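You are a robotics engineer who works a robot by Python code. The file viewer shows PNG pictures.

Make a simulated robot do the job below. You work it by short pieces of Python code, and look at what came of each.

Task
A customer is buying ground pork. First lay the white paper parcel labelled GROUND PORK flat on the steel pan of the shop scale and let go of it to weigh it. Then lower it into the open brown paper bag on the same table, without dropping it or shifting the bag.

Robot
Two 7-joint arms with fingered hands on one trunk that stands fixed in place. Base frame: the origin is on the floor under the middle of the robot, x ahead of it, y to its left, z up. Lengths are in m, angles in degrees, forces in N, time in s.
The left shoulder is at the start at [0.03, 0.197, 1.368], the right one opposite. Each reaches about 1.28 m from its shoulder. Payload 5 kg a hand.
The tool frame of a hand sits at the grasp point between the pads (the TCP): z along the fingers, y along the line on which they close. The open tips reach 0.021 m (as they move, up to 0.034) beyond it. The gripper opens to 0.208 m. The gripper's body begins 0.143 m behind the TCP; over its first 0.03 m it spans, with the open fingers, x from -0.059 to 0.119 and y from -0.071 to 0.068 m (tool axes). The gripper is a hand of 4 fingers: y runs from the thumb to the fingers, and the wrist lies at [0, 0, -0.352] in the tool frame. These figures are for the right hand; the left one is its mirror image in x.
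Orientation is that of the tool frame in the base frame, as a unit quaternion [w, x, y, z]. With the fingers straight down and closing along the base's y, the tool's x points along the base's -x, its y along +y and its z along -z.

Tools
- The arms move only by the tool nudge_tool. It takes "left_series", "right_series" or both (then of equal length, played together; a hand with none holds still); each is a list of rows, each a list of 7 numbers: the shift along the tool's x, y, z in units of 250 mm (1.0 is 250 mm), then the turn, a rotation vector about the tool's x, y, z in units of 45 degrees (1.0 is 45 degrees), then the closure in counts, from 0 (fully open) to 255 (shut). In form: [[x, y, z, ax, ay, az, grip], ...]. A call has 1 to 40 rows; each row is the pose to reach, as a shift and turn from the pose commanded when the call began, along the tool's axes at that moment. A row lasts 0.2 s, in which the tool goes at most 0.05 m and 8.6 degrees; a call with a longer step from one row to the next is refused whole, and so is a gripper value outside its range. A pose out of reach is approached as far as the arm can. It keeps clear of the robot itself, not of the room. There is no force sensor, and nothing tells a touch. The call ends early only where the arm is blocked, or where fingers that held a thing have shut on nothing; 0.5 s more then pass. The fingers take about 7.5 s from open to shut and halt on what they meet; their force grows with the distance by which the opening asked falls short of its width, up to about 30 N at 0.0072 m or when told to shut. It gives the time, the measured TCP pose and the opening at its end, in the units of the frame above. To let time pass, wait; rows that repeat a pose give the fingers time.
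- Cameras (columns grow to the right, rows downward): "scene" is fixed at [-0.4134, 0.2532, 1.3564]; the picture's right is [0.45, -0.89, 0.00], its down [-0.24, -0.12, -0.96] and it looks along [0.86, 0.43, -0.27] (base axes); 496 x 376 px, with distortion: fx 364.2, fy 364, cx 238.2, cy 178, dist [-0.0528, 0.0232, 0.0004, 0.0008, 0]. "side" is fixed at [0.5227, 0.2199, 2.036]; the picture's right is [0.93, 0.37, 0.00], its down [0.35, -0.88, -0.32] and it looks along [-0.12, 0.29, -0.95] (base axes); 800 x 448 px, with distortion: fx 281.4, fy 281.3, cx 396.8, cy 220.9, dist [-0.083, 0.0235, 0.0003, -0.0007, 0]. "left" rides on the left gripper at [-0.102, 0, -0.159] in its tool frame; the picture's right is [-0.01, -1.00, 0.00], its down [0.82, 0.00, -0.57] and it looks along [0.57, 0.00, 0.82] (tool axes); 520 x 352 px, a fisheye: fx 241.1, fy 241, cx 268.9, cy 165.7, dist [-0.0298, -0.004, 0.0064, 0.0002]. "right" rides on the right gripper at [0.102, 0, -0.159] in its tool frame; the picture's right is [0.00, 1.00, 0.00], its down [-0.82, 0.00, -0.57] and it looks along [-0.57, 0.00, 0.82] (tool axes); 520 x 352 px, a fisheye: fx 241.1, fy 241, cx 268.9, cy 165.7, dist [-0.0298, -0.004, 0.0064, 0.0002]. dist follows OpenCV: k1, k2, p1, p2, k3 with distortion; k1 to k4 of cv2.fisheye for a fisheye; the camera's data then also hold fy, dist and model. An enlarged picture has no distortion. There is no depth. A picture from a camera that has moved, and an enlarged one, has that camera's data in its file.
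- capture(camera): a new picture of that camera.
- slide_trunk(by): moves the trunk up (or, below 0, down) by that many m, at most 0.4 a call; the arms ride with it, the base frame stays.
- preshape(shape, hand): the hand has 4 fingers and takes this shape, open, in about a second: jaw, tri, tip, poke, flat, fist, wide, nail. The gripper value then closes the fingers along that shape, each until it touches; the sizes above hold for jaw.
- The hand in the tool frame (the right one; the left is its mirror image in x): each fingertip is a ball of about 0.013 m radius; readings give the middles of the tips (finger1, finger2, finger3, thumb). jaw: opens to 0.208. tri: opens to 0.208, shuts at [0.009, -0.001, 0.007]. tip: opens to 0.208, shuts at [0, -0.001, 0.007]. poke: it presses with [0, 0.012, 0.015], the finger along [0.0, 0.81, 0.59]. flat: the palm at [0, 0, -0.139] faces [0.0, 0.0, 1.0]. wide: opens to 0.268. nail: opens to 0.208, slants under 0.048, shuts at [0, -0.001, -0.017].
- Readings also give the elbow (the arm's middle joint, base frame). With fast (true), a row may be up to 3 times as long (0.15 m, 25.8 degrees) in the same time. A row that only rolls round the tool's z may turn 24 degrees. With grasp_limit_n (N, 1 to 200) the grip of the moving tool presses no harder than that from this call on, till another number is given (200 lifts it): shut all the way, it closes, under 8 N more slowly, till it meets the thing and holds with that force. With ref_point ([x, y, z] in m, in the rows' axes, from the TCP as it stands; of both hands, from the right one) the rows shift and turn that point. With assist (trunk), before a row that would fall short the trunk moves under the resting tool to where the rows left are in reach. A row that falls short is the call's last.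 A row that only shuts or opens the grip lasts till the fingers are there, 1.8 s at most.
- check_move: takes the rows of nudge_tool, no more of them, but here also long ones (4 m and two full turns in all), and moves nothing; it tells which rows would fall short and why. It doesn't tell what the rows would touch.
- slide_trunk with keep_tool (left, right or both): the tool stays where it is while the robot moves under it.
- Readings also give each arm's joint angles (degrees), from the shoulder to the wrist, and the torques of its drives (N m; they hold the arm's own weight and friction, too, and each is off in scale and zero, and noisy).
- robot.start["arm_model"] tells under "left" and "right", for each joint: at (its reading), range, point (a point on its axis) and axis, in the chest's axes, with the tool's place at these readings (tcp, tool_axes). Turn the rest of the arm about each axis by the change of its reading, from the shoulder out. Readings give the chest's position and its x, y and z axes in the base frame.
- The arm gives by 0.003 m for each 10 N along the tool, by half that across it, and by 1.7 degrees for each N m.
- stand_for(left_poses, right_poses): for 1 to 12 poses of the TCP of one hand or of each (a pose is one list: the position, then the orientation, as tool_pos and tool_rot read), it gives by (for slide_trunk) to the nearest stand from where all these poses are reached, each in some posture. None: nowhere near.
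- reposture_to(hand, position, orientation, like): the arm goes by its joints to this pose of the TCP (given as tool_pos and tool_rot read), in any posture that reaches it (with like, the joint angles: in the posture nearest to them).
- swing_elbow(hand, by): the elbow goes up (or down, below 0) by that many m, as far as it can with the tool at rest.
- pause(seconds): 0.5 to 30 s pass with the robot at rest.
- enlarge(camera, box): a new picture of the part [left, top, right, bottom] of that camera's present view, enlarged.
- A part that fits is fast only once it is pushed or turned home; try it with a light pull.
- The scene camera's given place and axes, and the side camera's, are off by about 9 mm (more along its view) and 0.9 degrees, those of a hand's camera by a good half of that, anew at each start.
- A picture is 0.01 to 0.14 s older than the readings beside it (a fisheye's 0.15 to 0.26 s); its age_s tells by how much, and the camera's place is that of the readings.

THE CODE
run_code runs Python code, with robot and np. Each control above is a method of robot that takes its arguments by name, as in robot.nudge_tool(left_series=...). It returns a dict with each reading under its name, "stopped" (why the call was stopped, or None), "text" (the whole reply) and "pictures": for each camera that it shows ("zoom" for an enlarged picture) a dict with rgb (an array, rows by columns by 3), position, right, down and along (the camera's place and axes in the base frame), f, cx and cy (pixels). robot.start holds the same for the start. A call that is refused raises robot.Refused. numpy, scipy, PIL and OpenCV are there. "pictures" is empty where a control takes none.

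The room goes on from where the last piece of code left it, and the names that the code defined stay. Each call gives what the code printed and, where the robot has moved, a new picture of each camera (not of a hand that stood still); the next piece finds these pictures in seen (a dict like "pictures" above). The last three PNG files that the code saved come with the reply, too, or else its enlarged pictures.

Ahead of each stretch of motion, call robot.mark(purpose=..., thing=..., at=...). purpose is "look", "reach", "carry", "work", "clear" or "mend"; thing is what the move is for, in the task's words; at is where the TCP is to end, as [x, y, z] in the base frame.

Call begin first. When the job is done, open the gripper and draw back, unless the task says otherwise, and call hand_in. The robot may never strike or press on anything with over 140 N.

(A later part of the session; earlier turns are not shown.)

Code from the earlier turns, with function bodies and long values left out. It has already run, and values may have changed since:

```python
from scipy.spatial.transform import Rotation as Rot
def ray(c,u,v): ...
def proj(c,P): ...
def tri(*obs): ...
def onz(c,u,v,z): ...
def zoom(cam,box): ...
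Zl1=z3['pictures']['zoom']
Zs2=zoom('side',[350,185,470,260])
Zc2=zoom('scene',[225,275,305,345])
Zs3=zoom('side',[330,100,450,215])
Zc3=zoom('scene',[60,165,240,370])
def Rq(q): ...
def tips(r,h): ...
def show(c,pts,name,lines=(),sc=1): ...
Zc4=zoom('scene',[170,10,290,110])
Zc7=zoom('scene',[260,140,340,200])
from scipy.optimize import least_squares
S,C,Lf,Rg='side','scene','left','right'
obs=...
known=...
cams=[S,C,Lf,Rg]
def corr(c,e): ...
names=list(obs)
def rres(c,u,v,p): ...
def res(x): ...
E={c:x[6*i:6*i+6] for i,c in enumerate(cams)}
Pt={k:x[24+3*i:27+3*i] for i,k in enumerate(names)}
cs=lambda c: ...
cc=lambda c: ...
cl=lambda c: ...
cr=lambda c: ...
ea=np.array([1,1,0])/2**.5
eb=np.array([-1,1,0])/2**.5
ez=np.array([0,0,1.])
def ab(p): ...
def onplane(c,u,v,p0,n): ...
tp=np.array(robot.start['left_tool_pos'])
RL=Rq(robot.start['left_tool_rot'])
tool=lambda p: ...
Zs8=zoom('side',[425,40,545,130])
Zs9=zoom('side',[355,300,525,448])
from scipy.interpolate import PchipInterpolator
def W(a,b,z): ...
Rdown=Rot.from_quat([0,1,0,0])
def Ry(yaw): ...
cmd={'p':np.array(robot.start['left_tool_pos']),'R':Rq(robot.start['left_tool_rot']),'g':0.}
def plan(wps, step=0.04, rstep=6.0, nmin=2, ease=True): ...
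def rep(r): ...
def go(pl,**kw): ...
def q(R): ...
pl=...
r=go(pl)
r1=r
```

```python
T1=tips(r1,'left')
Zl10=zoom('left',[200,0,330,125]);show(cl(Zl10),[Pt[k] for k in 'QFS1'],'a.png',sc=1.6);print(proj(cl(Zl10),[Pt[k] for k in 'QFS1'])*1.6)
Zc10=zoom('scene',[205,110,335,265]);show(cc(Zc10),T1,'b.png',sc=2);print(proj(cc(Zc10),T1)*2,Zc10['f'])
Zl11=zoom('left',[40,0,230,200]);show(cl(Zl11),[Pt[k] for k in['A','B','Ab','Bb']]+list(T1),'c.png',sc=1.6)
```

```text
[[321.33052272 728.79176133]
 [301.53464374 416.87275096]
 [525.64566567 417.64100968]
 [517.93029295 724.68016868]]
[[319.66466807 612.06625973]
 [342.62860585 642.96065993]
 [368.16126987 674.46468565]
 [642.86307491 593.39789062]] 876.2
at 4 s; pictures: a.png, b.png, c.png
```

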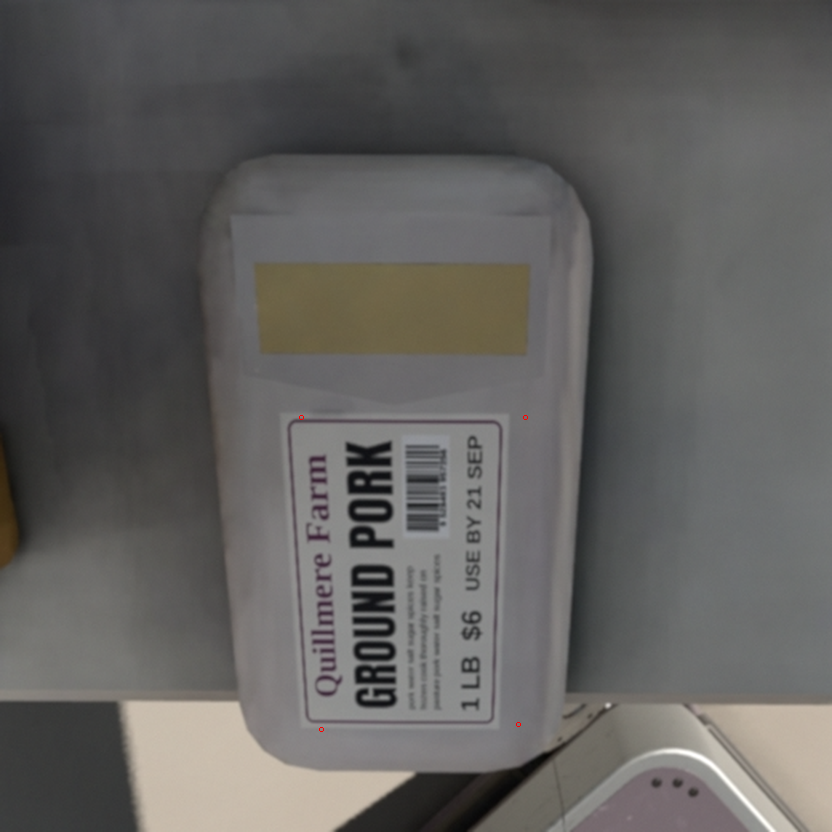

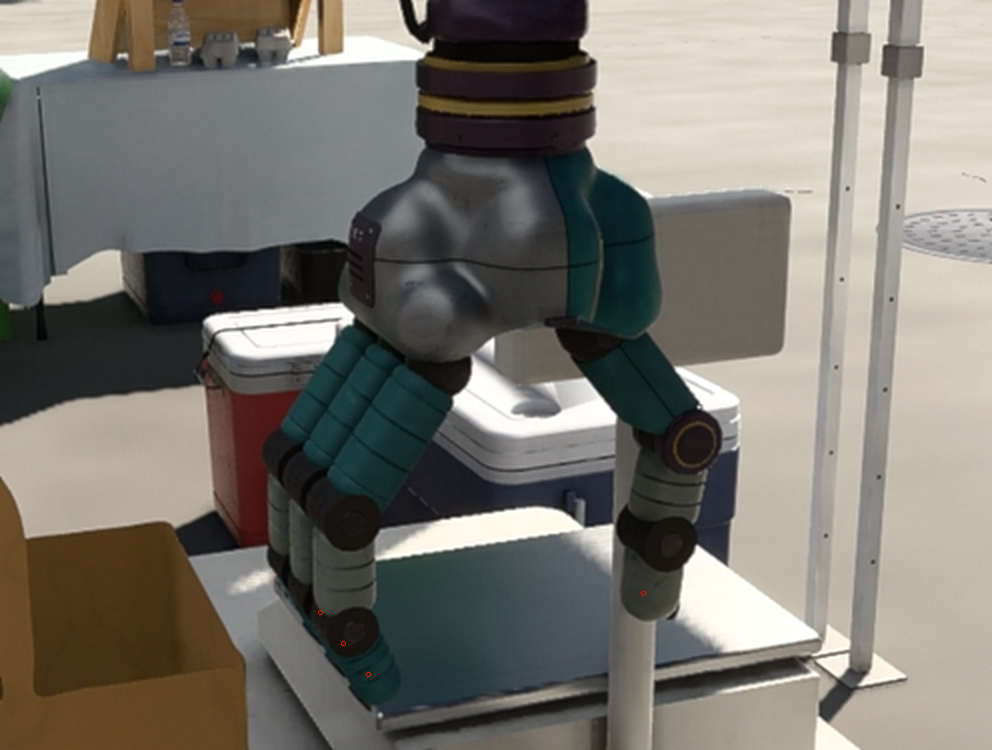

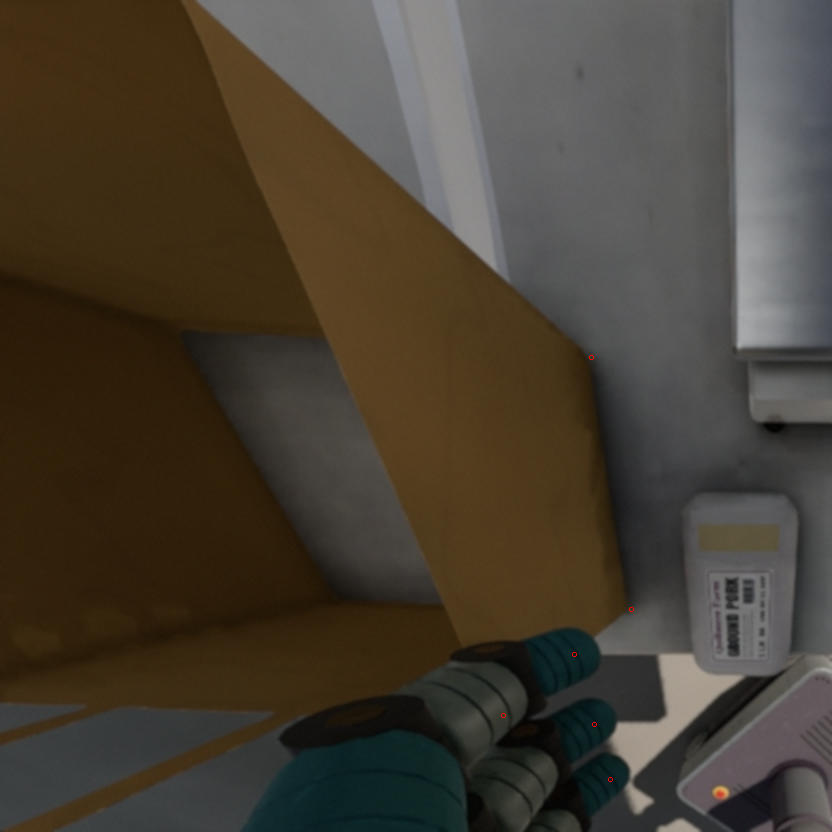

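```python
def sc(u,v,s): return ((u+.5)/s-.5,(v+.5)/s-.5)
for k,uv in dict(Q=(302,728),F=(281,413),S=(509,414),**{'1':(498,728)}).items(): obs[k].append((Lf,Zl10,*sc(*uv,1.6)))
obs['Ab'].append((Lf,Zl11,*sc(627,608,1.6)));obs['Bb'].append((Lf,Zl11,*sc(588,352,1.6)));obs['P1'].append((Lf,Zl11,*sc(735,351,1.6)))
known+=[(C,Zc10,*sc(375,678,2),T1[2]),(C,Zc10,*sc(650,594,2),T1[3]),(Lf,Zl11,*sc(568,655,1.6),T1[0]),(Lf,Zl11,*sc(590,724,1.6),T1[1]),(Lf,Zl11,*sc(607,776,1.6),T1[2])]
groups=[['Q','F','S','1'],list('ABCD'),['P1','P2','P3','P4'],['Ab','Bb']]
def fit():
    global E,Pt,names,D
    names=list(obs)
    key=lambda c:tuple(np.round(c['position'],3))
    shots=sorted({key(o[1]) for k in names for o in obs[k] if o[0]==Lf});ns=len(shots);n0=24+3*len(names)
    x0=np.concatenate([np.concatenate([E[c] for c in cams])]+[tri(*[o[1:] for o in obs[k]])[0] for k in names]+[np.zeros(6*ns)])
    def unpack(x): return {c:x[6*i:6*i+6] for i,c in enumerate(cams)},{k:x[24+3*i:27+3*i] for i,k in enumerate(names)},{s:x[n0+6*i:n0+6*i+6] for i,s in enumerate(shots)}
    def res(x):
        E,Pt,D=unpack(x);r=[]
        for c in cams: r+=list(E[c]/((1 if c in(S,C) else .55)*np.array([.006,.006,.01,.01,.01,.01])))
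        for s in shots: r+=list(D[s]/np.array([.0007]*3+[.002]*3))
        for k in names:
            for cn,c,u,v in obs[k]: r+=list(rres(corr(c,E[cn]+(D[key(c)] if cn==Lf else 0)),u,v,Pt[k])/(.001 if k[0] in 'QFS1' and cn!=Rg else .003))
        for cn,c,u,v,p in known: r+=list(rres(corr(c,E[cn]),u,v,p)/(.002 if cn==Lf else .0025))
        for g in groups:
            z=np.array([Pt[k][2] for k in g]);r+=list((z-z.mean())/.0015)
        return np.array(r)
    sol=least_squares(res,x0);E,Pt,D=unpack(sol.x);print(sol.cost,len(sol.fun))
    for c in cams: print(c,(E[c][:3]*1000).round(1),np.degrees(E[c][3:]).round(2))
    for s in shots: print(s,(D[s][:3]*1000).round(1),np.degrees(D[s][3:]).round(2))
    for k in names: print(k,ab(Pt[k]))
fit()
def cl(c): return corr(c,E[Lf]+D.get(tuple(np.round(c['position'],3)),0))
zt=Pt['Q'][2]
for u,v in [(201,255),(238,690),(592,255),(566,690),(400,155),(400,771),(270,156),(520,157),(222,182),(572,182)]: print((u,v),ab(onz(cl(Zl10),*sc(u,v,1.6),zt-.02)))
tp=np.array(r1['left_tool_pos']);RL=Rq(r1['left_tool_rot'])
for nm,xx,pts in(('f3',.0365+.016,[(446,370),(353,523),(354,633),(326,523)]),('th',.017,[(694,443),(671,546),(722,443)])):
    for u,v in pts: print(nm,tool(onplane(cc(Zc10),*sc(u,v,2),tp-xx*ea,ea)))
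for u,v in[(416,75),(597,75)]: print('wrist',tool(onplane(cc(Zc10),*sc(u,v,2),tp,ea)))
```

```text
30.693666378004313 266
side [-5.   3.4 -3.4] [-0.66  0.08  0.04]
scene [-0.9 -7.2 -0.4] [0.28 0.15 0.83]
left [7.3 2.7 6.6] [-0.43 -0.3   0.18]
right [ 1.1  0.1 -8.1] [ 0.19  0.33 -0.01]
(np.float64(0.42), np.float64(0.623), np.float64(1.15)) [0.4 0.  0.1] [-0.01  0.08 -0.01]
(np.float64(0.608), np.float64(0.741), np.float64(1.491)) [-0.3  0.2  0.1] [-0.06 -0.13  0.04]
Q [0.5977 0.1798 0.7902]
F [0.6849 0.1799 0.7903]
S [0.6847 0.1193 0.7897]
1 [0.5985 0.1186 0.7892]
A [0.6382 0.277  0.9793]
B [0.8307 0.2689 0.9797]
C [0.8418 0.5834 0.9796]
D [0.6504 0.5912 0.9795]
Ab [0.6395 0.2762 0.74  ]
Bb [0.829  0.2695 0.74  ]
P1 [0.8073 0.147  0.8448]
P2 [1.0342 0.1464 0.8448]
P3 [ 1.0328 -0.1678  0.8451]
P4 [ 0.8039 -0.1665  0.8448]
(201, 255) [0.72   0.201  0.7702]
(238, 690) [0.6029 0.2024 0.7702]
(592, 255) [0.7202 0.0974 0.7702]
(566, 690) [0.6032 0.0969 0.7702]
(400, 155) [0.7413 0.1478 0.7702]
(400, 771) [0.5756 0.1509 0.7702]
(270, 156) [0.7411 0.1809 0.7702]
(520, 157) [0.741  0.1172 0.7702]
(222, 182) [0.7357 0.1937 0.7702]
(572, 182) [0.7359 0.1036 0.7702]
f3 [ 0.0516  0.0507 -0.1449]
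f3 [ 0.0518  0.0952 -0.0779]
f3 [ 0.0521  0.0953 -0.0241]
f3 [ 0.0517  0.1079 -0.0797]
th [ 0.0169 -0.0974 -0.0807]
th [ 0.0171 -0.0868 -0.0268]
th [ 0.0169 -0.1134 -0.0787]
wrist [-0.0015  0.0448 -0.2695]
wrist [-0.0012 -0.0466 -0.2648]
at 4 s; pictures: none, as the robot has not moved
```

```python
G=W(.635,.150,.771)
robot.mark(purpose='reach',thing='white paper parcel labelled GROUND PORK',at=list(map(float,G)))
pl=plan([(W(.635,.148,.85),Ry(45),92),(G,Ry(45),92)],step=.035)
rows,w,Z=pl
rows=rows+[rows[-1][:6]+[255.]]
r=go((rows,(G,Ry(45),255.),Z),grasp_limit_n=25)
r2=r
```

```text
stopped None t 8.9 abz [0.636  0.147  0.7699] ypr [45.18 -0.15  0.06] open 0.0951
  left_fingertips [[-0.0379, 0.0619, 0.0078], [-0.0003, 0.0621, 0.0087], [0.0372, 0.0623, 0.0082], [0.0005, -0.061, 0.0056]]
  left_joint angles [37.0, 46.4, -18.9, 120.9, -13.4, -1.6, 100.1]
  left_joint torques [-11.43, -35.46, -4.26, -2.61, 0.1, -0.3, 0.39]
  left_elbow [0.3204, 0.5221, 1.5715]
  chest position [0.0051, 0.0037, 1.3667]
at 9 s; pictures: scene, left, side
```

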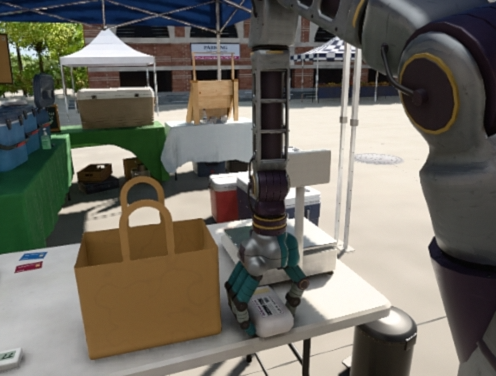

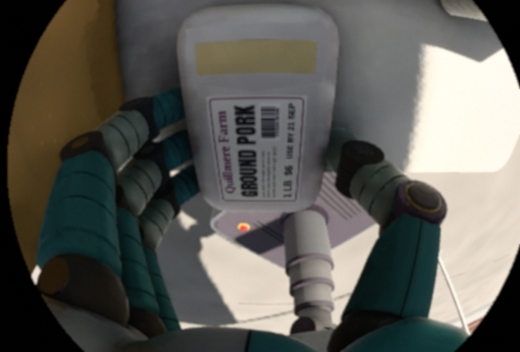

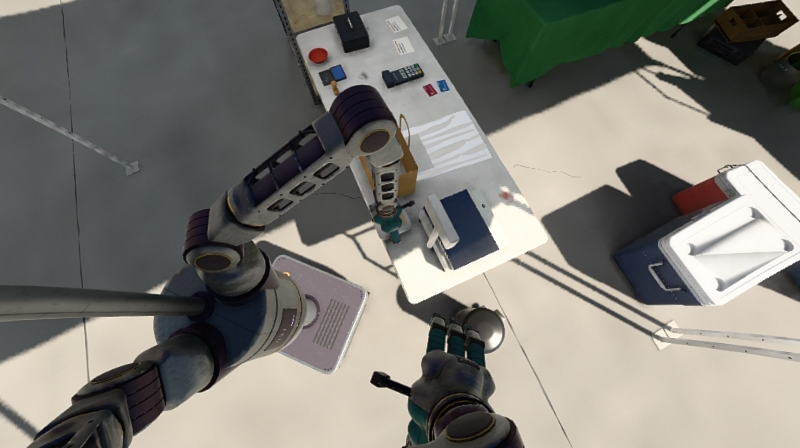

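```python
print('sun',ab(tri((cs(Zs2),445,364),(cc(Zc2),421,99),(cl(Zl1),310,105))[0]))
for o in[((cs(Zs8),100,246),(cc(Zc3),4,184)),((cs(Zs8),137,228),(cc(Zc3),53,176)),((cs(Zs8),171,274),(cc(Zc3),51,187)),((cs(Zs8),164,216),(cc(Zc3),19,163)),((cs(Zs8),184,268),(cc(Zc3),8,174))]:
    p,e=tri(*o);print('card',ab(p),e)
for u,v in[(472,190),(440,125),(304,232)]: print('leg',ab(onz(cs(Zs3),u,v,.9795)))
for u,v in[(296,159),(281,161),(214,171),(200,173)]: print('leg c',ab(onz(cc(Zc3),u,v,.9795)))
for u,v in[(62,95),(62,280),(100,86)]: print('disp',ab(onplane(cc(Zc7),u,v,W(.797,0,0),ea)))
Zl12=zoom('left',[150,0,370,220])
Zc12=zoom('scene',[210,225,320,345])
show(cl(Zl12),[Pt[k] for k in 'QFS1'],'a.png',sc=1.6);show(cc(Zc12),[Pt[k] for k in 'QFS1']+list(tips(r2,'left')),'b.png',sc=2)
```

```text
sun [0.7276 0.0116 0.7419]
card [1.1414 0.8395 0.7674] [0.0041, 0.0041]
card [1.1705 0.7897 0.7811] [0.0311, 0.0311]
card [1.2273 0.7936 0.7129] [0.0072, 0.0072]
card [1.2302 0.8385 0.77  ] [0.0029, 0.0029]
card [1.264  0.8446 0.7119] [0.0314, 0.0314]
leg [0.8362 0.3783 0.9795]
leg [0.8379 0.4714 0.9795]
leg [0.6425 0.4043 0.9795]
leg c [0.6441 0.375  0.9795]
leg c [0.6452 0.3936 0.9795]
leg c [0.6471 0.4745 0.9795]
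leg c [0.6477 0.4909 0.9795]
disp [0.797  0.0771 1.1533]
disp [0.797  0.0761 1.0666]
disp [0.797  0.0585 1.1559]
at 9 s; pictures: a.png, b.png
```

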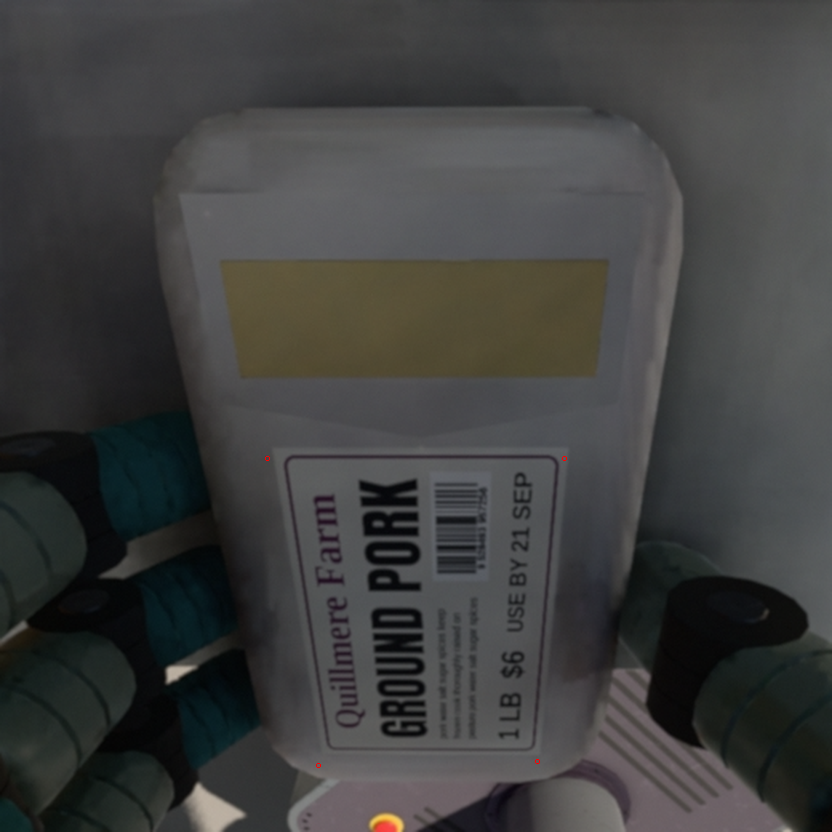

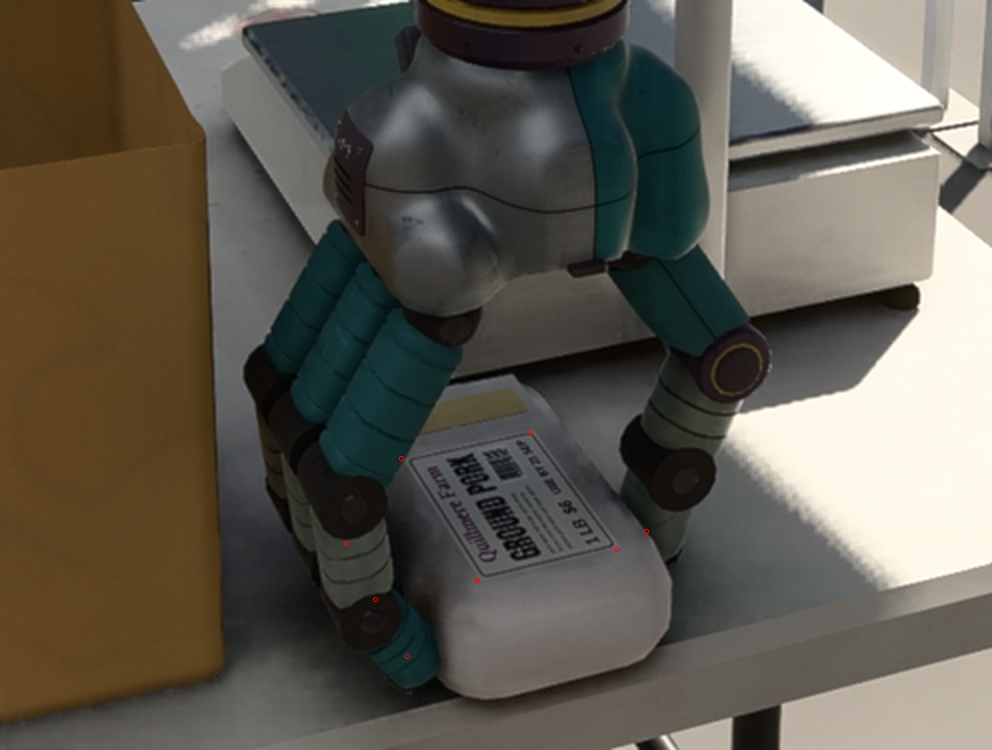

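```python
PAN=W(.905,0.0,.875)
robot.mark(purpose='carry',thing='GROUND PORK parcel to the steel pan of the shop scale',at=list(map(float,PAN)))
r=go(plan([(W(.635,.149,.87),Ry(45),255)],step=.03))
r3=r
Zl13=zoom('left',[150,0,370,220]);Zc13=zoom('scene',[210,195,320,315])
up=np.array(r3['left_tool_pos'])-np.array(r2['left_tool_pos'])
show(cl(Zl13),[Pt[k]+up for k in 'QFS1'],'a.png',sc=1.6);show(cc(Zc13),[Pt[k]+up for k in 'QFS1']+list(tips(r3,'left')),'b.png',sc=2)
```

```text
stopped None t 10.5 abz [0.6365 0.1464 0.8729] ypr [45.18 -0.15  0.06] open 0.095
  left_fingertips [[-0.0374, 0.0623, 0.0086], [-0.0003, 0.0621, 0.0087], [0.0362, 0.06, 0.0081], [0.0005, -0.061, 0.0056]]
  left_joint angles [33.2, 33.3, -20.2, 126.7, -19.4, 6.4, 105.3]
  left_joint torques [-10.32, -32.62, -2.78, -4.28, 0.29, -0.17, 0.33]
  left_elbow [0.2725, 0.4896, 1.6631]
  chest position [0.0049, 0.0037, 1.3673]
at 11 s; pictures: scene, left, side, a.png, b.png
```

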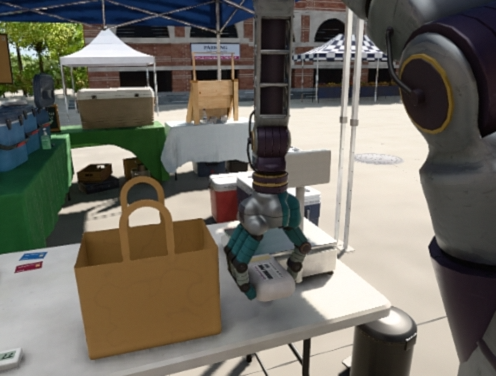

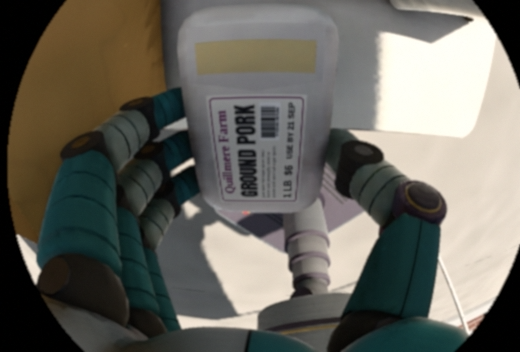

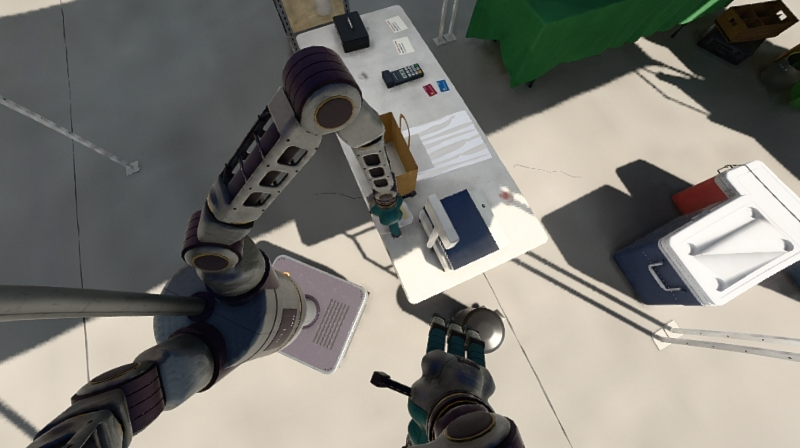

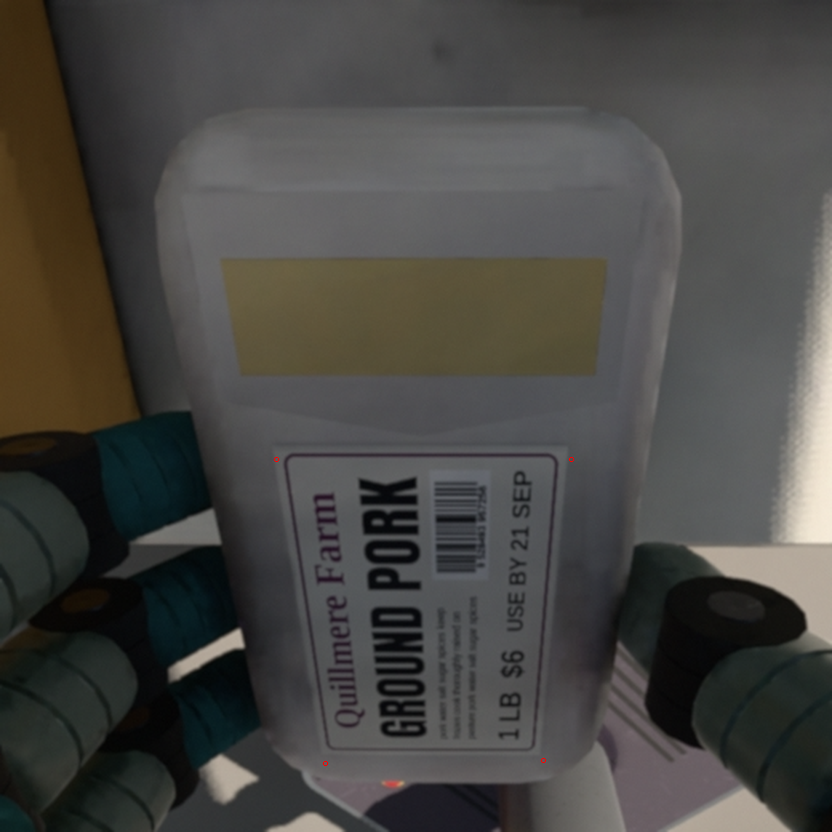

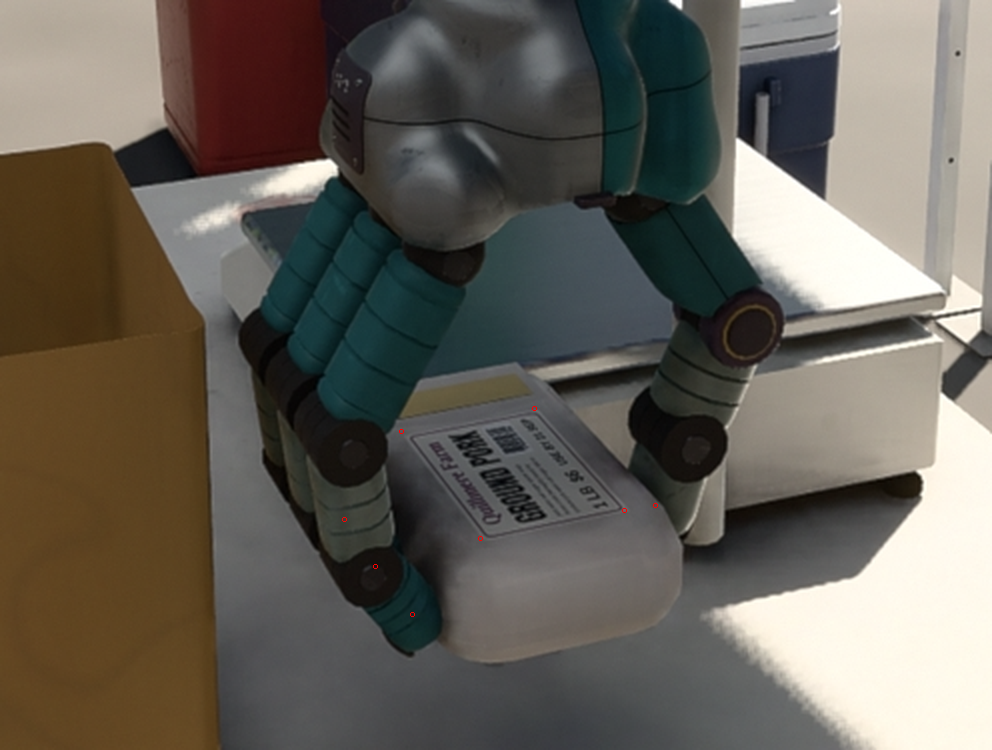

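```python
def handpts(parcel=True,x0=-.024,ex=0):
    s=[]
    def seg(a,b,r): s.extend([[*p,r] for p in np.linspace(a,b,6)])
    for x in(-.037,0,.037):
        seg([x,.048,-.143],[x,.096,-.08],.016);seg([x,.096,-.08],[x,.085+ex,-.024],.016);seg([x,.085+ex,-.024],[x,.062+ex,.008],.014)
    seg([0,-.052,-.14],[0,-.098,-.08],.019);seg([0,-.098,-.08],[0,-.072-ex,-.026],.017);seg([0,-.072-ex,-.026],[0,-.061-ex,.006],.015)
    for x in(-.043,0,.043):
        for y in(-.02,.02,.05): seg([x,y,-.155],[x,y,-.2],.02)
    seg([0,-.048,-.16],[0,-.048,-.195],.026);seg([0,0,-.22],[0,0,-.36],.05);seg([-.06,0,-.17],[-.107,0,-.165],.016)
    if parcel:
        for y in(-.027,.027): seg([x0-.058,y,.005],[x0+.058,y,.005],.026)
    return np.array(s)
boxes={'display':([.758,-.105,1.06],[.80,.085,1.163]),'pole':([.762,-.028,.74],[.79,0,1.06]),'bag':([.637,.268,.74],[.843,.592,.98]),'h1':([.635,.374,.98],[.652,.492,1.125]),'h2':([.83,.366,.98],[.845,.485,1.125]),'scale':([.785,-.175,.74],[1.09,.152,.845])}
def clear(pl,**kw):
    H=handpts(**kw);T=np.stack([ea,eb,ez]);out={k:(9,0) for k in boxes}
    Z=np.vstack([np.r_[cmd['p'],0,0,0,0],pl[2]])
    for i in range(len(Z)-1):
        for z in np.linspace(Z[i],Z[i+1],5):
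            R=cmd['R']*Rot.from_rotvec(z[3:6],degrees=True);P=(R.apply(H[:,:3])+z[:3])@T.T+[.001,-.0025,0]
            for k,(lo,hi) in boxes.items():
                d=(np.linalg.norm(np.maximum(0,np.maximum(lo-P,P-hi)),axis=1)-H[:,3]).min()
                if d<out[k][0]: out[k]=(round(float(d),3),i)
    return out
Y=Ry(45)
pl=plan([(W(.637,.153,.97),Y,255),(W(.665,.205,1.05),Y,255),(W(.73,.238,1.07),Y,255),(W(.83,.232,1.06),Y,255),(W(.895,.165,1.02),Y,255),(W(.905,.05,.96),Y,255),(W(.905,.004,.905),Y,255)],step=.035)
for z in pl[2]: print(ab(z[:3]))
print(clear(pl));print(robot.check_move(left_series=pl[0])['text'])
```

```text
[0.635  0.1491 0.882 ]
[0.6352 0.1495 0.906 ]
[0.636  0.1509 0.9402]
[0.6373 0.1536 0.9744]
[0.6427 0.1667 1.0053]
[0.6523 0.1864 1.0316]
[0.6682 0.2082 1.0525]
[0.6943 0.2268 1.0641]
[0.726  0.2378 1.0699]
[0.7602 0.2374 1.0688]
[0.7943 0.2356 1.0656]
[0.828  0.2323 1.0604]
[0.8574 0.2187 1.0505]
[0.8795 0.1961 1.0374]
[0.894  0.1692 1.0223]
[0.899  0.1389 1.007 ]
[0.9023 0.1078 0.993 ]
[0.9043 0.0772 0.9778]
[0.905  0.0487 0.9589]
[0.905  0.0248 0.9343]
[0.905  0.0106 0.915 ]
[0.905 0.004 0.905]
{'display': (0.03, 11), 'pole': (0.053, 21), 'bag': (0.009, 0), 'h1': (0.04, 8), 'h2': (0.024, 10), 'scale': (0.029, 21)}
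every row is in reach
left fingertips at the last pose, as now bent (base frame): [[0.62, 0.712, 0.899], [0.594, 0.686, 0.9], [0.569, 0.659, 0.899], [0.681, 0.599, 0.902]]
at 11 s; pictures: scene, side
```

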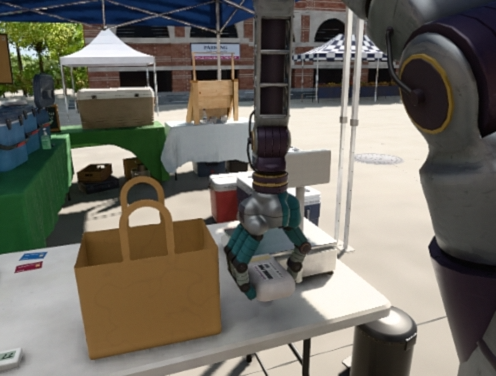

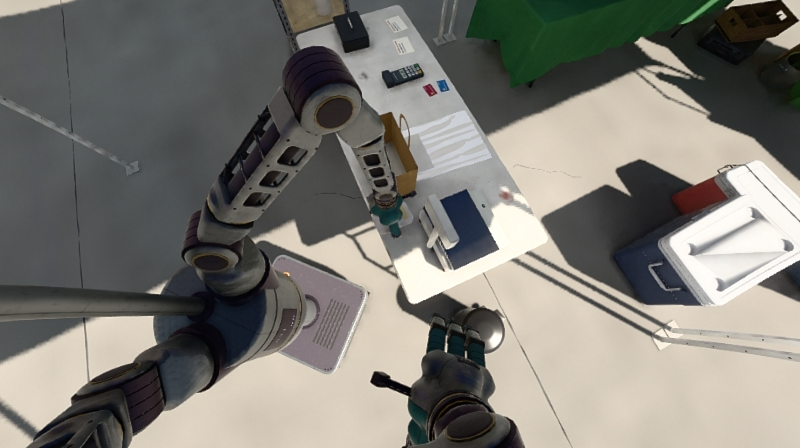

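```python
pl=plan([(W(.637,.151,.98),Y,255),(W(.665,.203,1.06),Y,255),(W(.73,.236,1.08),Y,255),(W(.83,.231,1.07),Y,255),(W(.897,.165,1.025),Y,255),(W(.906,.05,.96),Y,255),(W(.906,.002,.905),Y,255)],step=.035)
print(clear(pl))
r=go(pl);r4=r
Zc14=zoom('scene',[215,185,345,295]);Zs14=zoom('side',[400,160,540,280])
up=np.array(r4['left_tool_pos'])-np.array(r2['left_tool_pos'])
pp=[Pt[k]+up for k in 'QFS1']+list(tips(r4,'left'))+[Pt[k] for k in('P1','P2','P3','P4')]
show(cc(Zc14),pp,'a.png',sc=2);show(cs(Zs14),pp,'b.png',sc=1.5)
```

```text
{'display': (0.029, 11), 'pole': (0.054, 22), 'bag': (0.009, 0), 'h1': (0.042, 8), 'h2': (0.028, 11), 'scale': (0.029, 22)}
stopped None t 15.7 abz [0.9079 0.0013 0.9086] ypr [ 4.518e+01 -4.000e-02  1.100e-01] open 0.0949
  left_fingertips [[-0.0374, 0.0623, 0.0086], [-0.0003, 0.0621, 0.0087], [0.0362, 0.06, 0.0081], [0.0005, -0.061, 0.0056]]
  left_joint angles [26.1, 48.3, -17.0, 80.8, -5.5, 39.9, 102.7]
  left_joint torques [-17.39, -47.3, -0.07, -15.59, 0.18, -0.24, 0.33]
  left_elbow [0.371, 0.4643, 1.5752]
  chest position [0.0058, 0.0029, 1.3662]
at 16 s; pictures: scene, left, side, a.png, b.png
```

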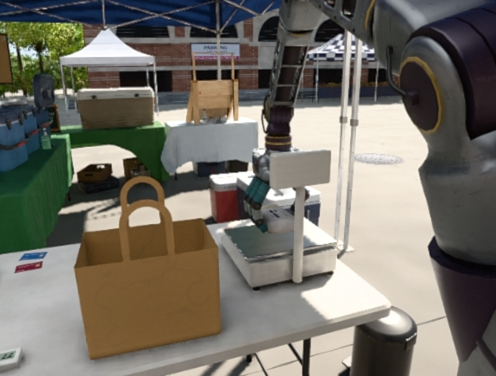

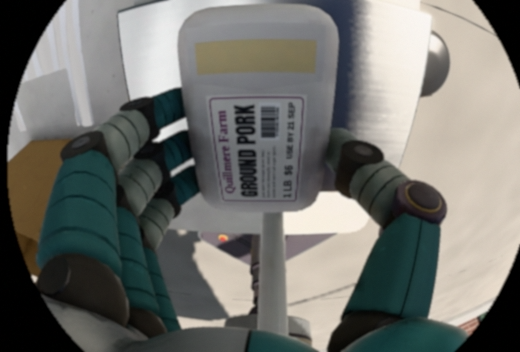

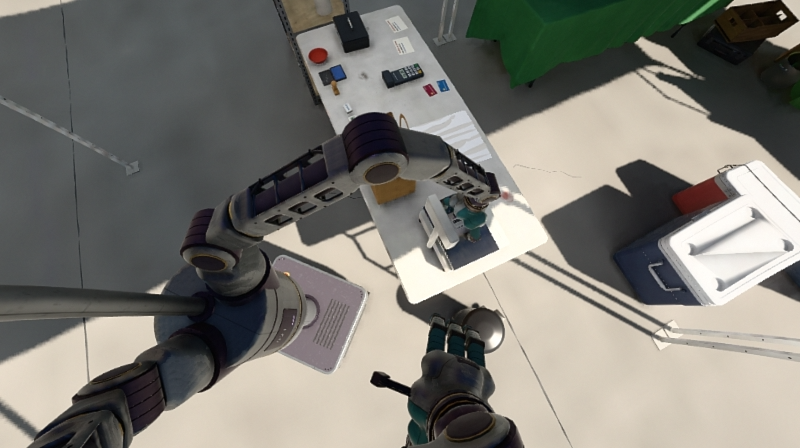

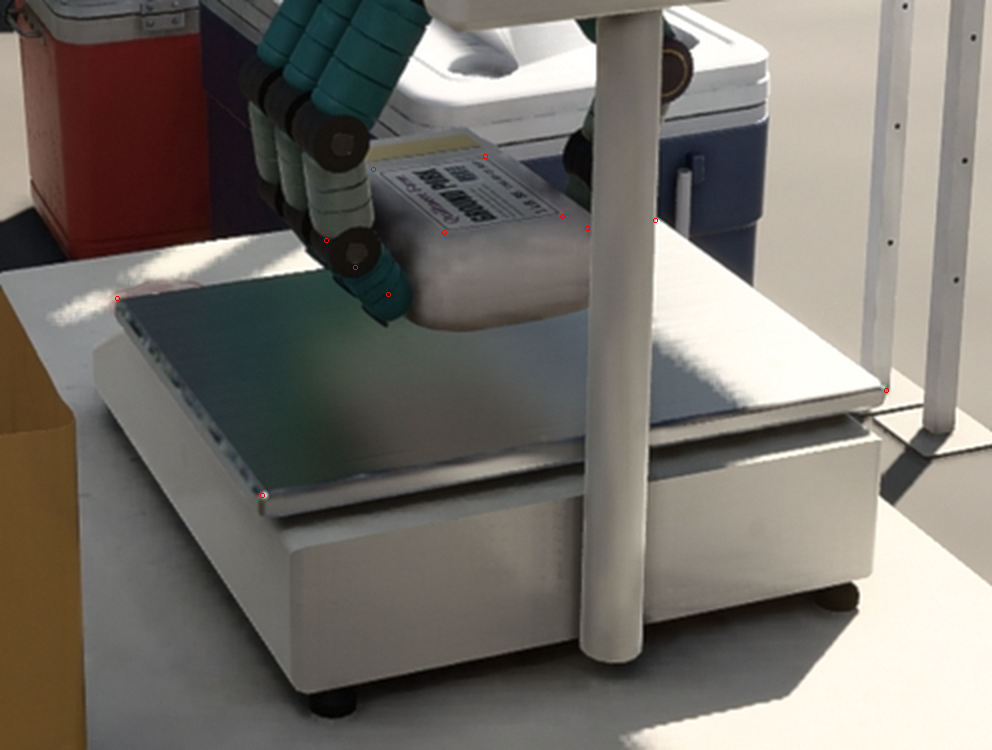

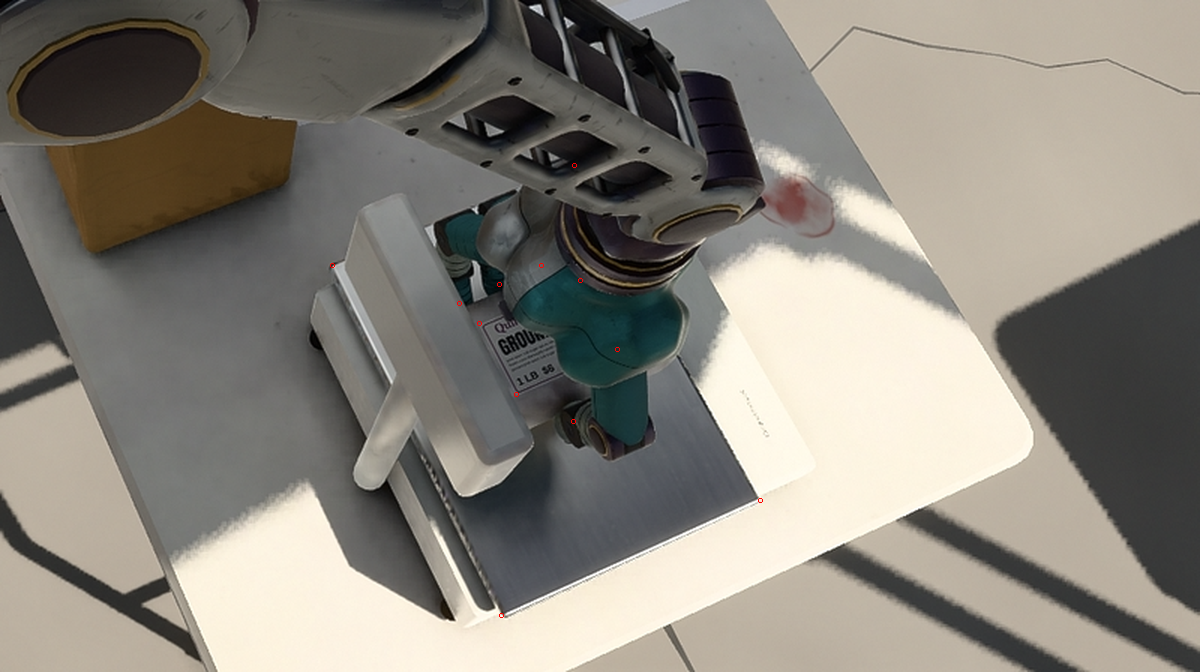

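```python
PAN=W(.906,.002,.870)
robot.mark(purpose='carry',thing='GROUND PORK parcel to the steel pan of the shop scale',at=list(map(float,PAN)))
r=go(plan([(PAN,Y,255)],step=.01));r5=r
Zc15=zoom('scene',[215,185,345,295]);Zl15=zoom('left',[150,0,370,220])
up=np.array(r5['left_tool_pos'])-np.array(r2['left_tool_pos'])
pp=[Pt[k]+up for k in 'QFS1']+list(tips(r5,'left'))+[Pt[k] for k in('P1','P2','P3','P4')]
show(cc(Zc15),pp,'a.png',sc=2);show(cl(Zl15),pp,'b.png',sc=1.6)
```

```text
stopped None t 17.2 abz [0.9069 0.0031 0.8751] ypr [45.18 -0.34  0.23] open 0.0949
  left_fingertips [[-0.0374, 0.0623, 0.0086], [-0.0003, 0.0621, 0.0087], [0.0362, 0.06, 0.0081], [0.0005, -0.061, 0.0056]]
  left_joint angles [26.9, 51.2, -17.1, 79.9, -4.9, 37.6, 102.4]
  left_joint torques [-17.93, -43.31, -0.26, -12.52, 0.39, 0.09, 0.29]
  left_elbow [0.3783, 0.4725, 1.5545]
  chest position [0.0054, 0.0026, 1.3663]
at 17 s; pictures: scene, left, side, a.png, b.png
```

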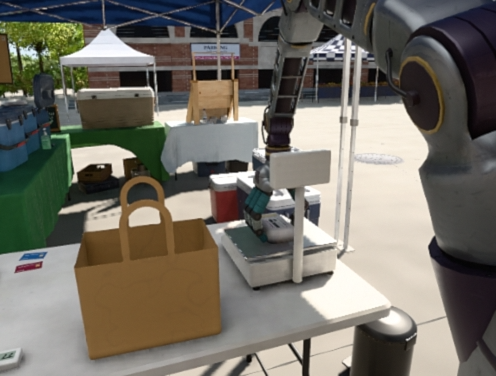

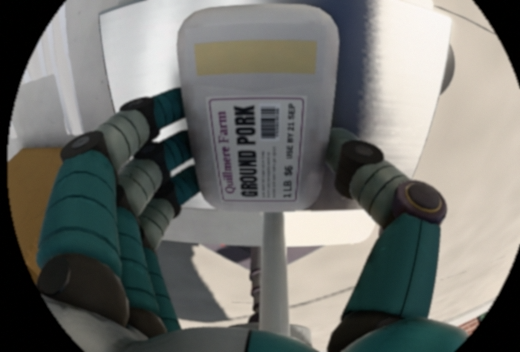

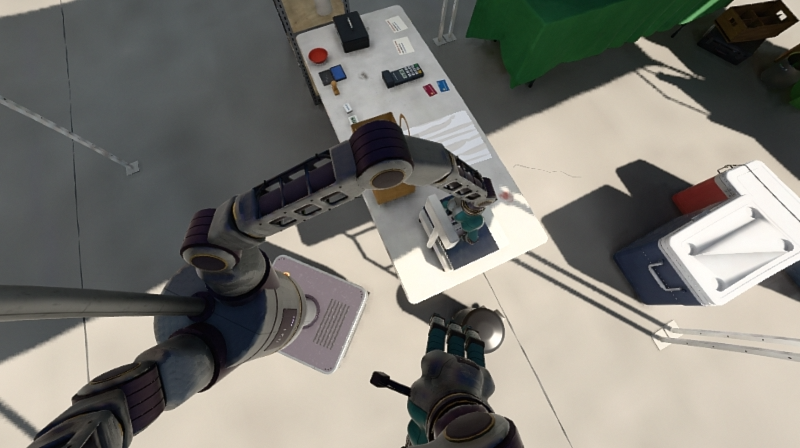

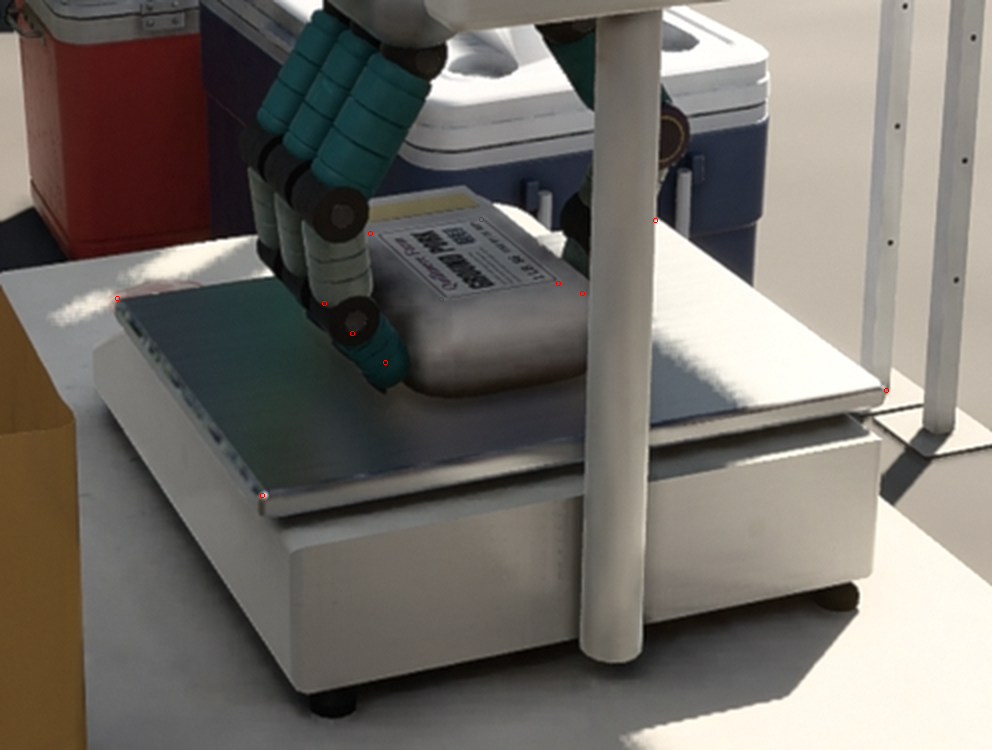

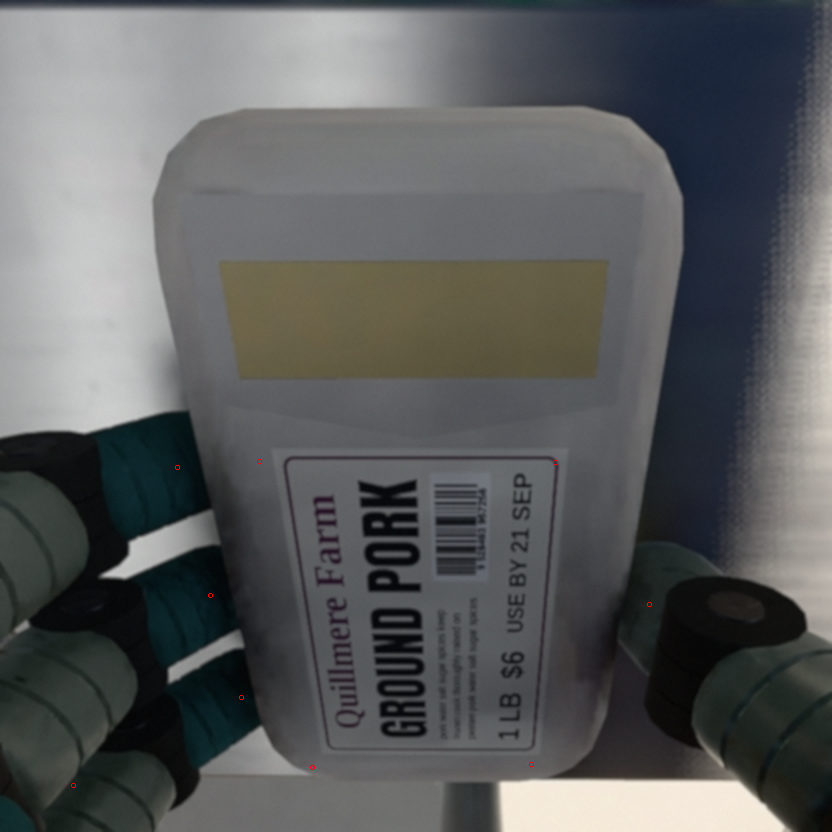

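```python
UP=W(.906,.002,1.045)
robot.mark(purpose='clear',thing='GROUND PORK parcel, let go on the scale pan to weigh it',at=list(map(float,UP)))
rows,w,Z=plan([(UP,Y,80)],step=.035)
rows=[[0,0,0,0,0,0,90.]]+[x[:6]+[80.] for x in rows]
r=go((rows,w,Z));r6=r
r=robot.pause(seconds=2.0)
Zc16=zoom('scene',[215,185,345,295]);Zl16=zoom('left',[190,0,330,140]);Zl17=zoom('left',[160,230,380,352])
show(cc(Zc16),[],'a.png',sc=2);show(cl(Zl16),[],'b.png',sc=1.6);show(cl(Zl17),[],'c.png',sc=1.2)
```

```text
stopped None t 20.9 abz [ 9.0920e-01 -1.0000e-03  1.0494e+00] ypr [45.03 -0.15  0.06] open 0.1395
  left_fingertips [[-0.0372, 0.0846, 0.0093], [-0.0002, 0.0846, 0.0081], [0.0359, 0.0843, 0.0073], [0.0, -0.0876, 0.0067]]
  left_joint angles [21.3, 37.4, -18.7, 82.2, -6.7, 49.8, 103.7]
  left_joint torques [-15.93, -41.77, 1.08, -15.55, 0.05, -0.12, 0.22]
  left_elbow [0.3251, 0.4394, 1.6569]
  chest position [0.0054, 0.0026, 1.366]
at 23 s; pictures: scene, left, side, a.png, b.png, c.png
```

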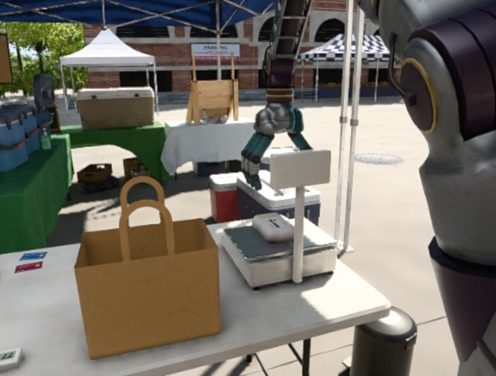

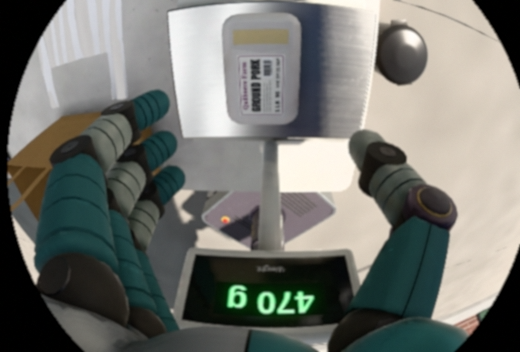

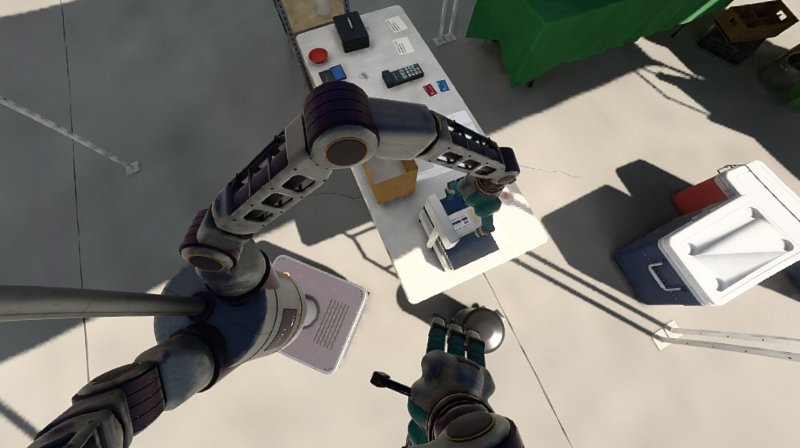

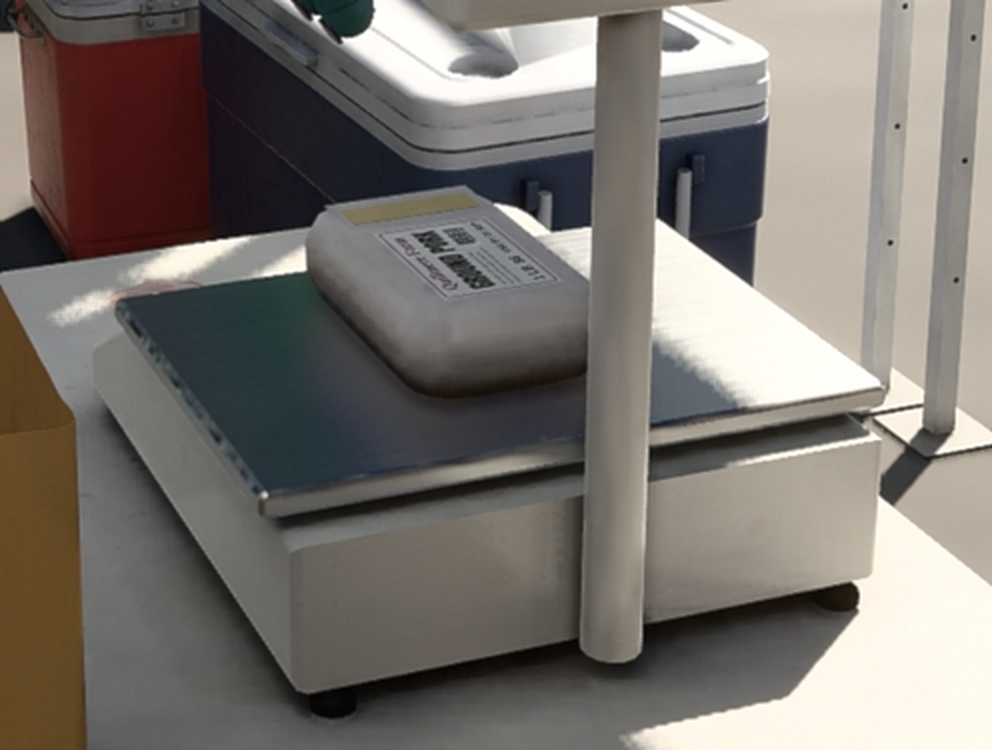

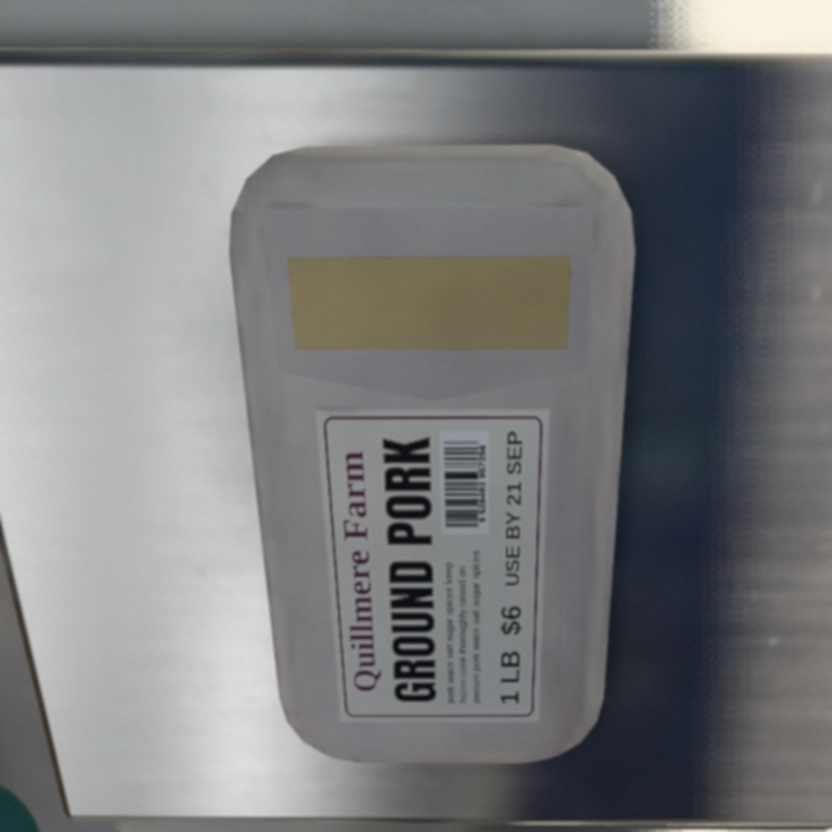

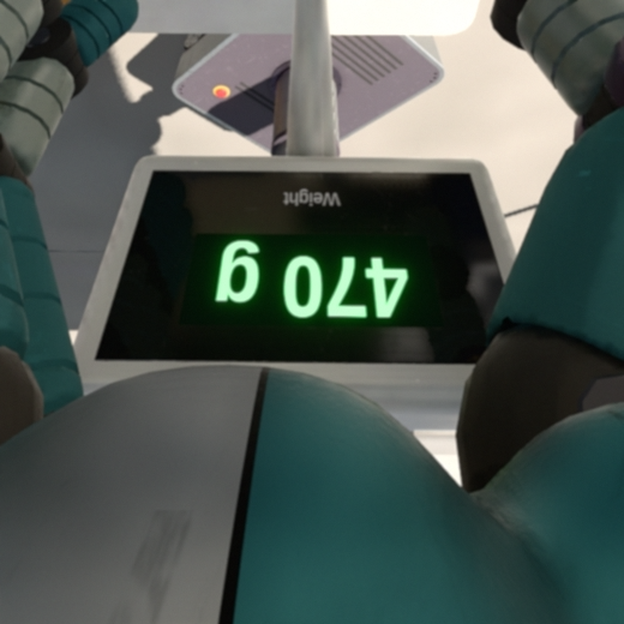

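```python
def wire(r,h='left',xs=(-.119,.063)):
    tp=np.array(r[h+'_tool_pos']);R=Rq(r[h+'_tool_rot']);m=np.array([1 if h=='left' else -1,1,1])
    L=[]
    for z in(-.143,-.175):
        L.append([tp+R.apply(np.array(p)*m) for p in[[-.063,-.074,z],[.063,-.074,z],[.063,.068,z],[-.063,.068,z],[-.063,-.074,z]]])
        L.append([tp+R.apply(np.array(p)*m) for p in[[-.063,-.012,z],[-.119,-.012,z],[-.119,.012,z],[-.063,.012,z]]])
    return L
show(cs(Zs8),[],'a.png',lines=wire(robot.start),sc=1.5)
show(cs(Zs9),[],'b.png',lines=wire(robot.start,'right'),sc=1.5)
Zs17=zoom('side',[430,160,530,240]);show(cs(Zs17),[],'c.png',lines=wire(r),sc=1.5)
```

```text
at 23 s; pictures: a.png, b.png, c.png
```

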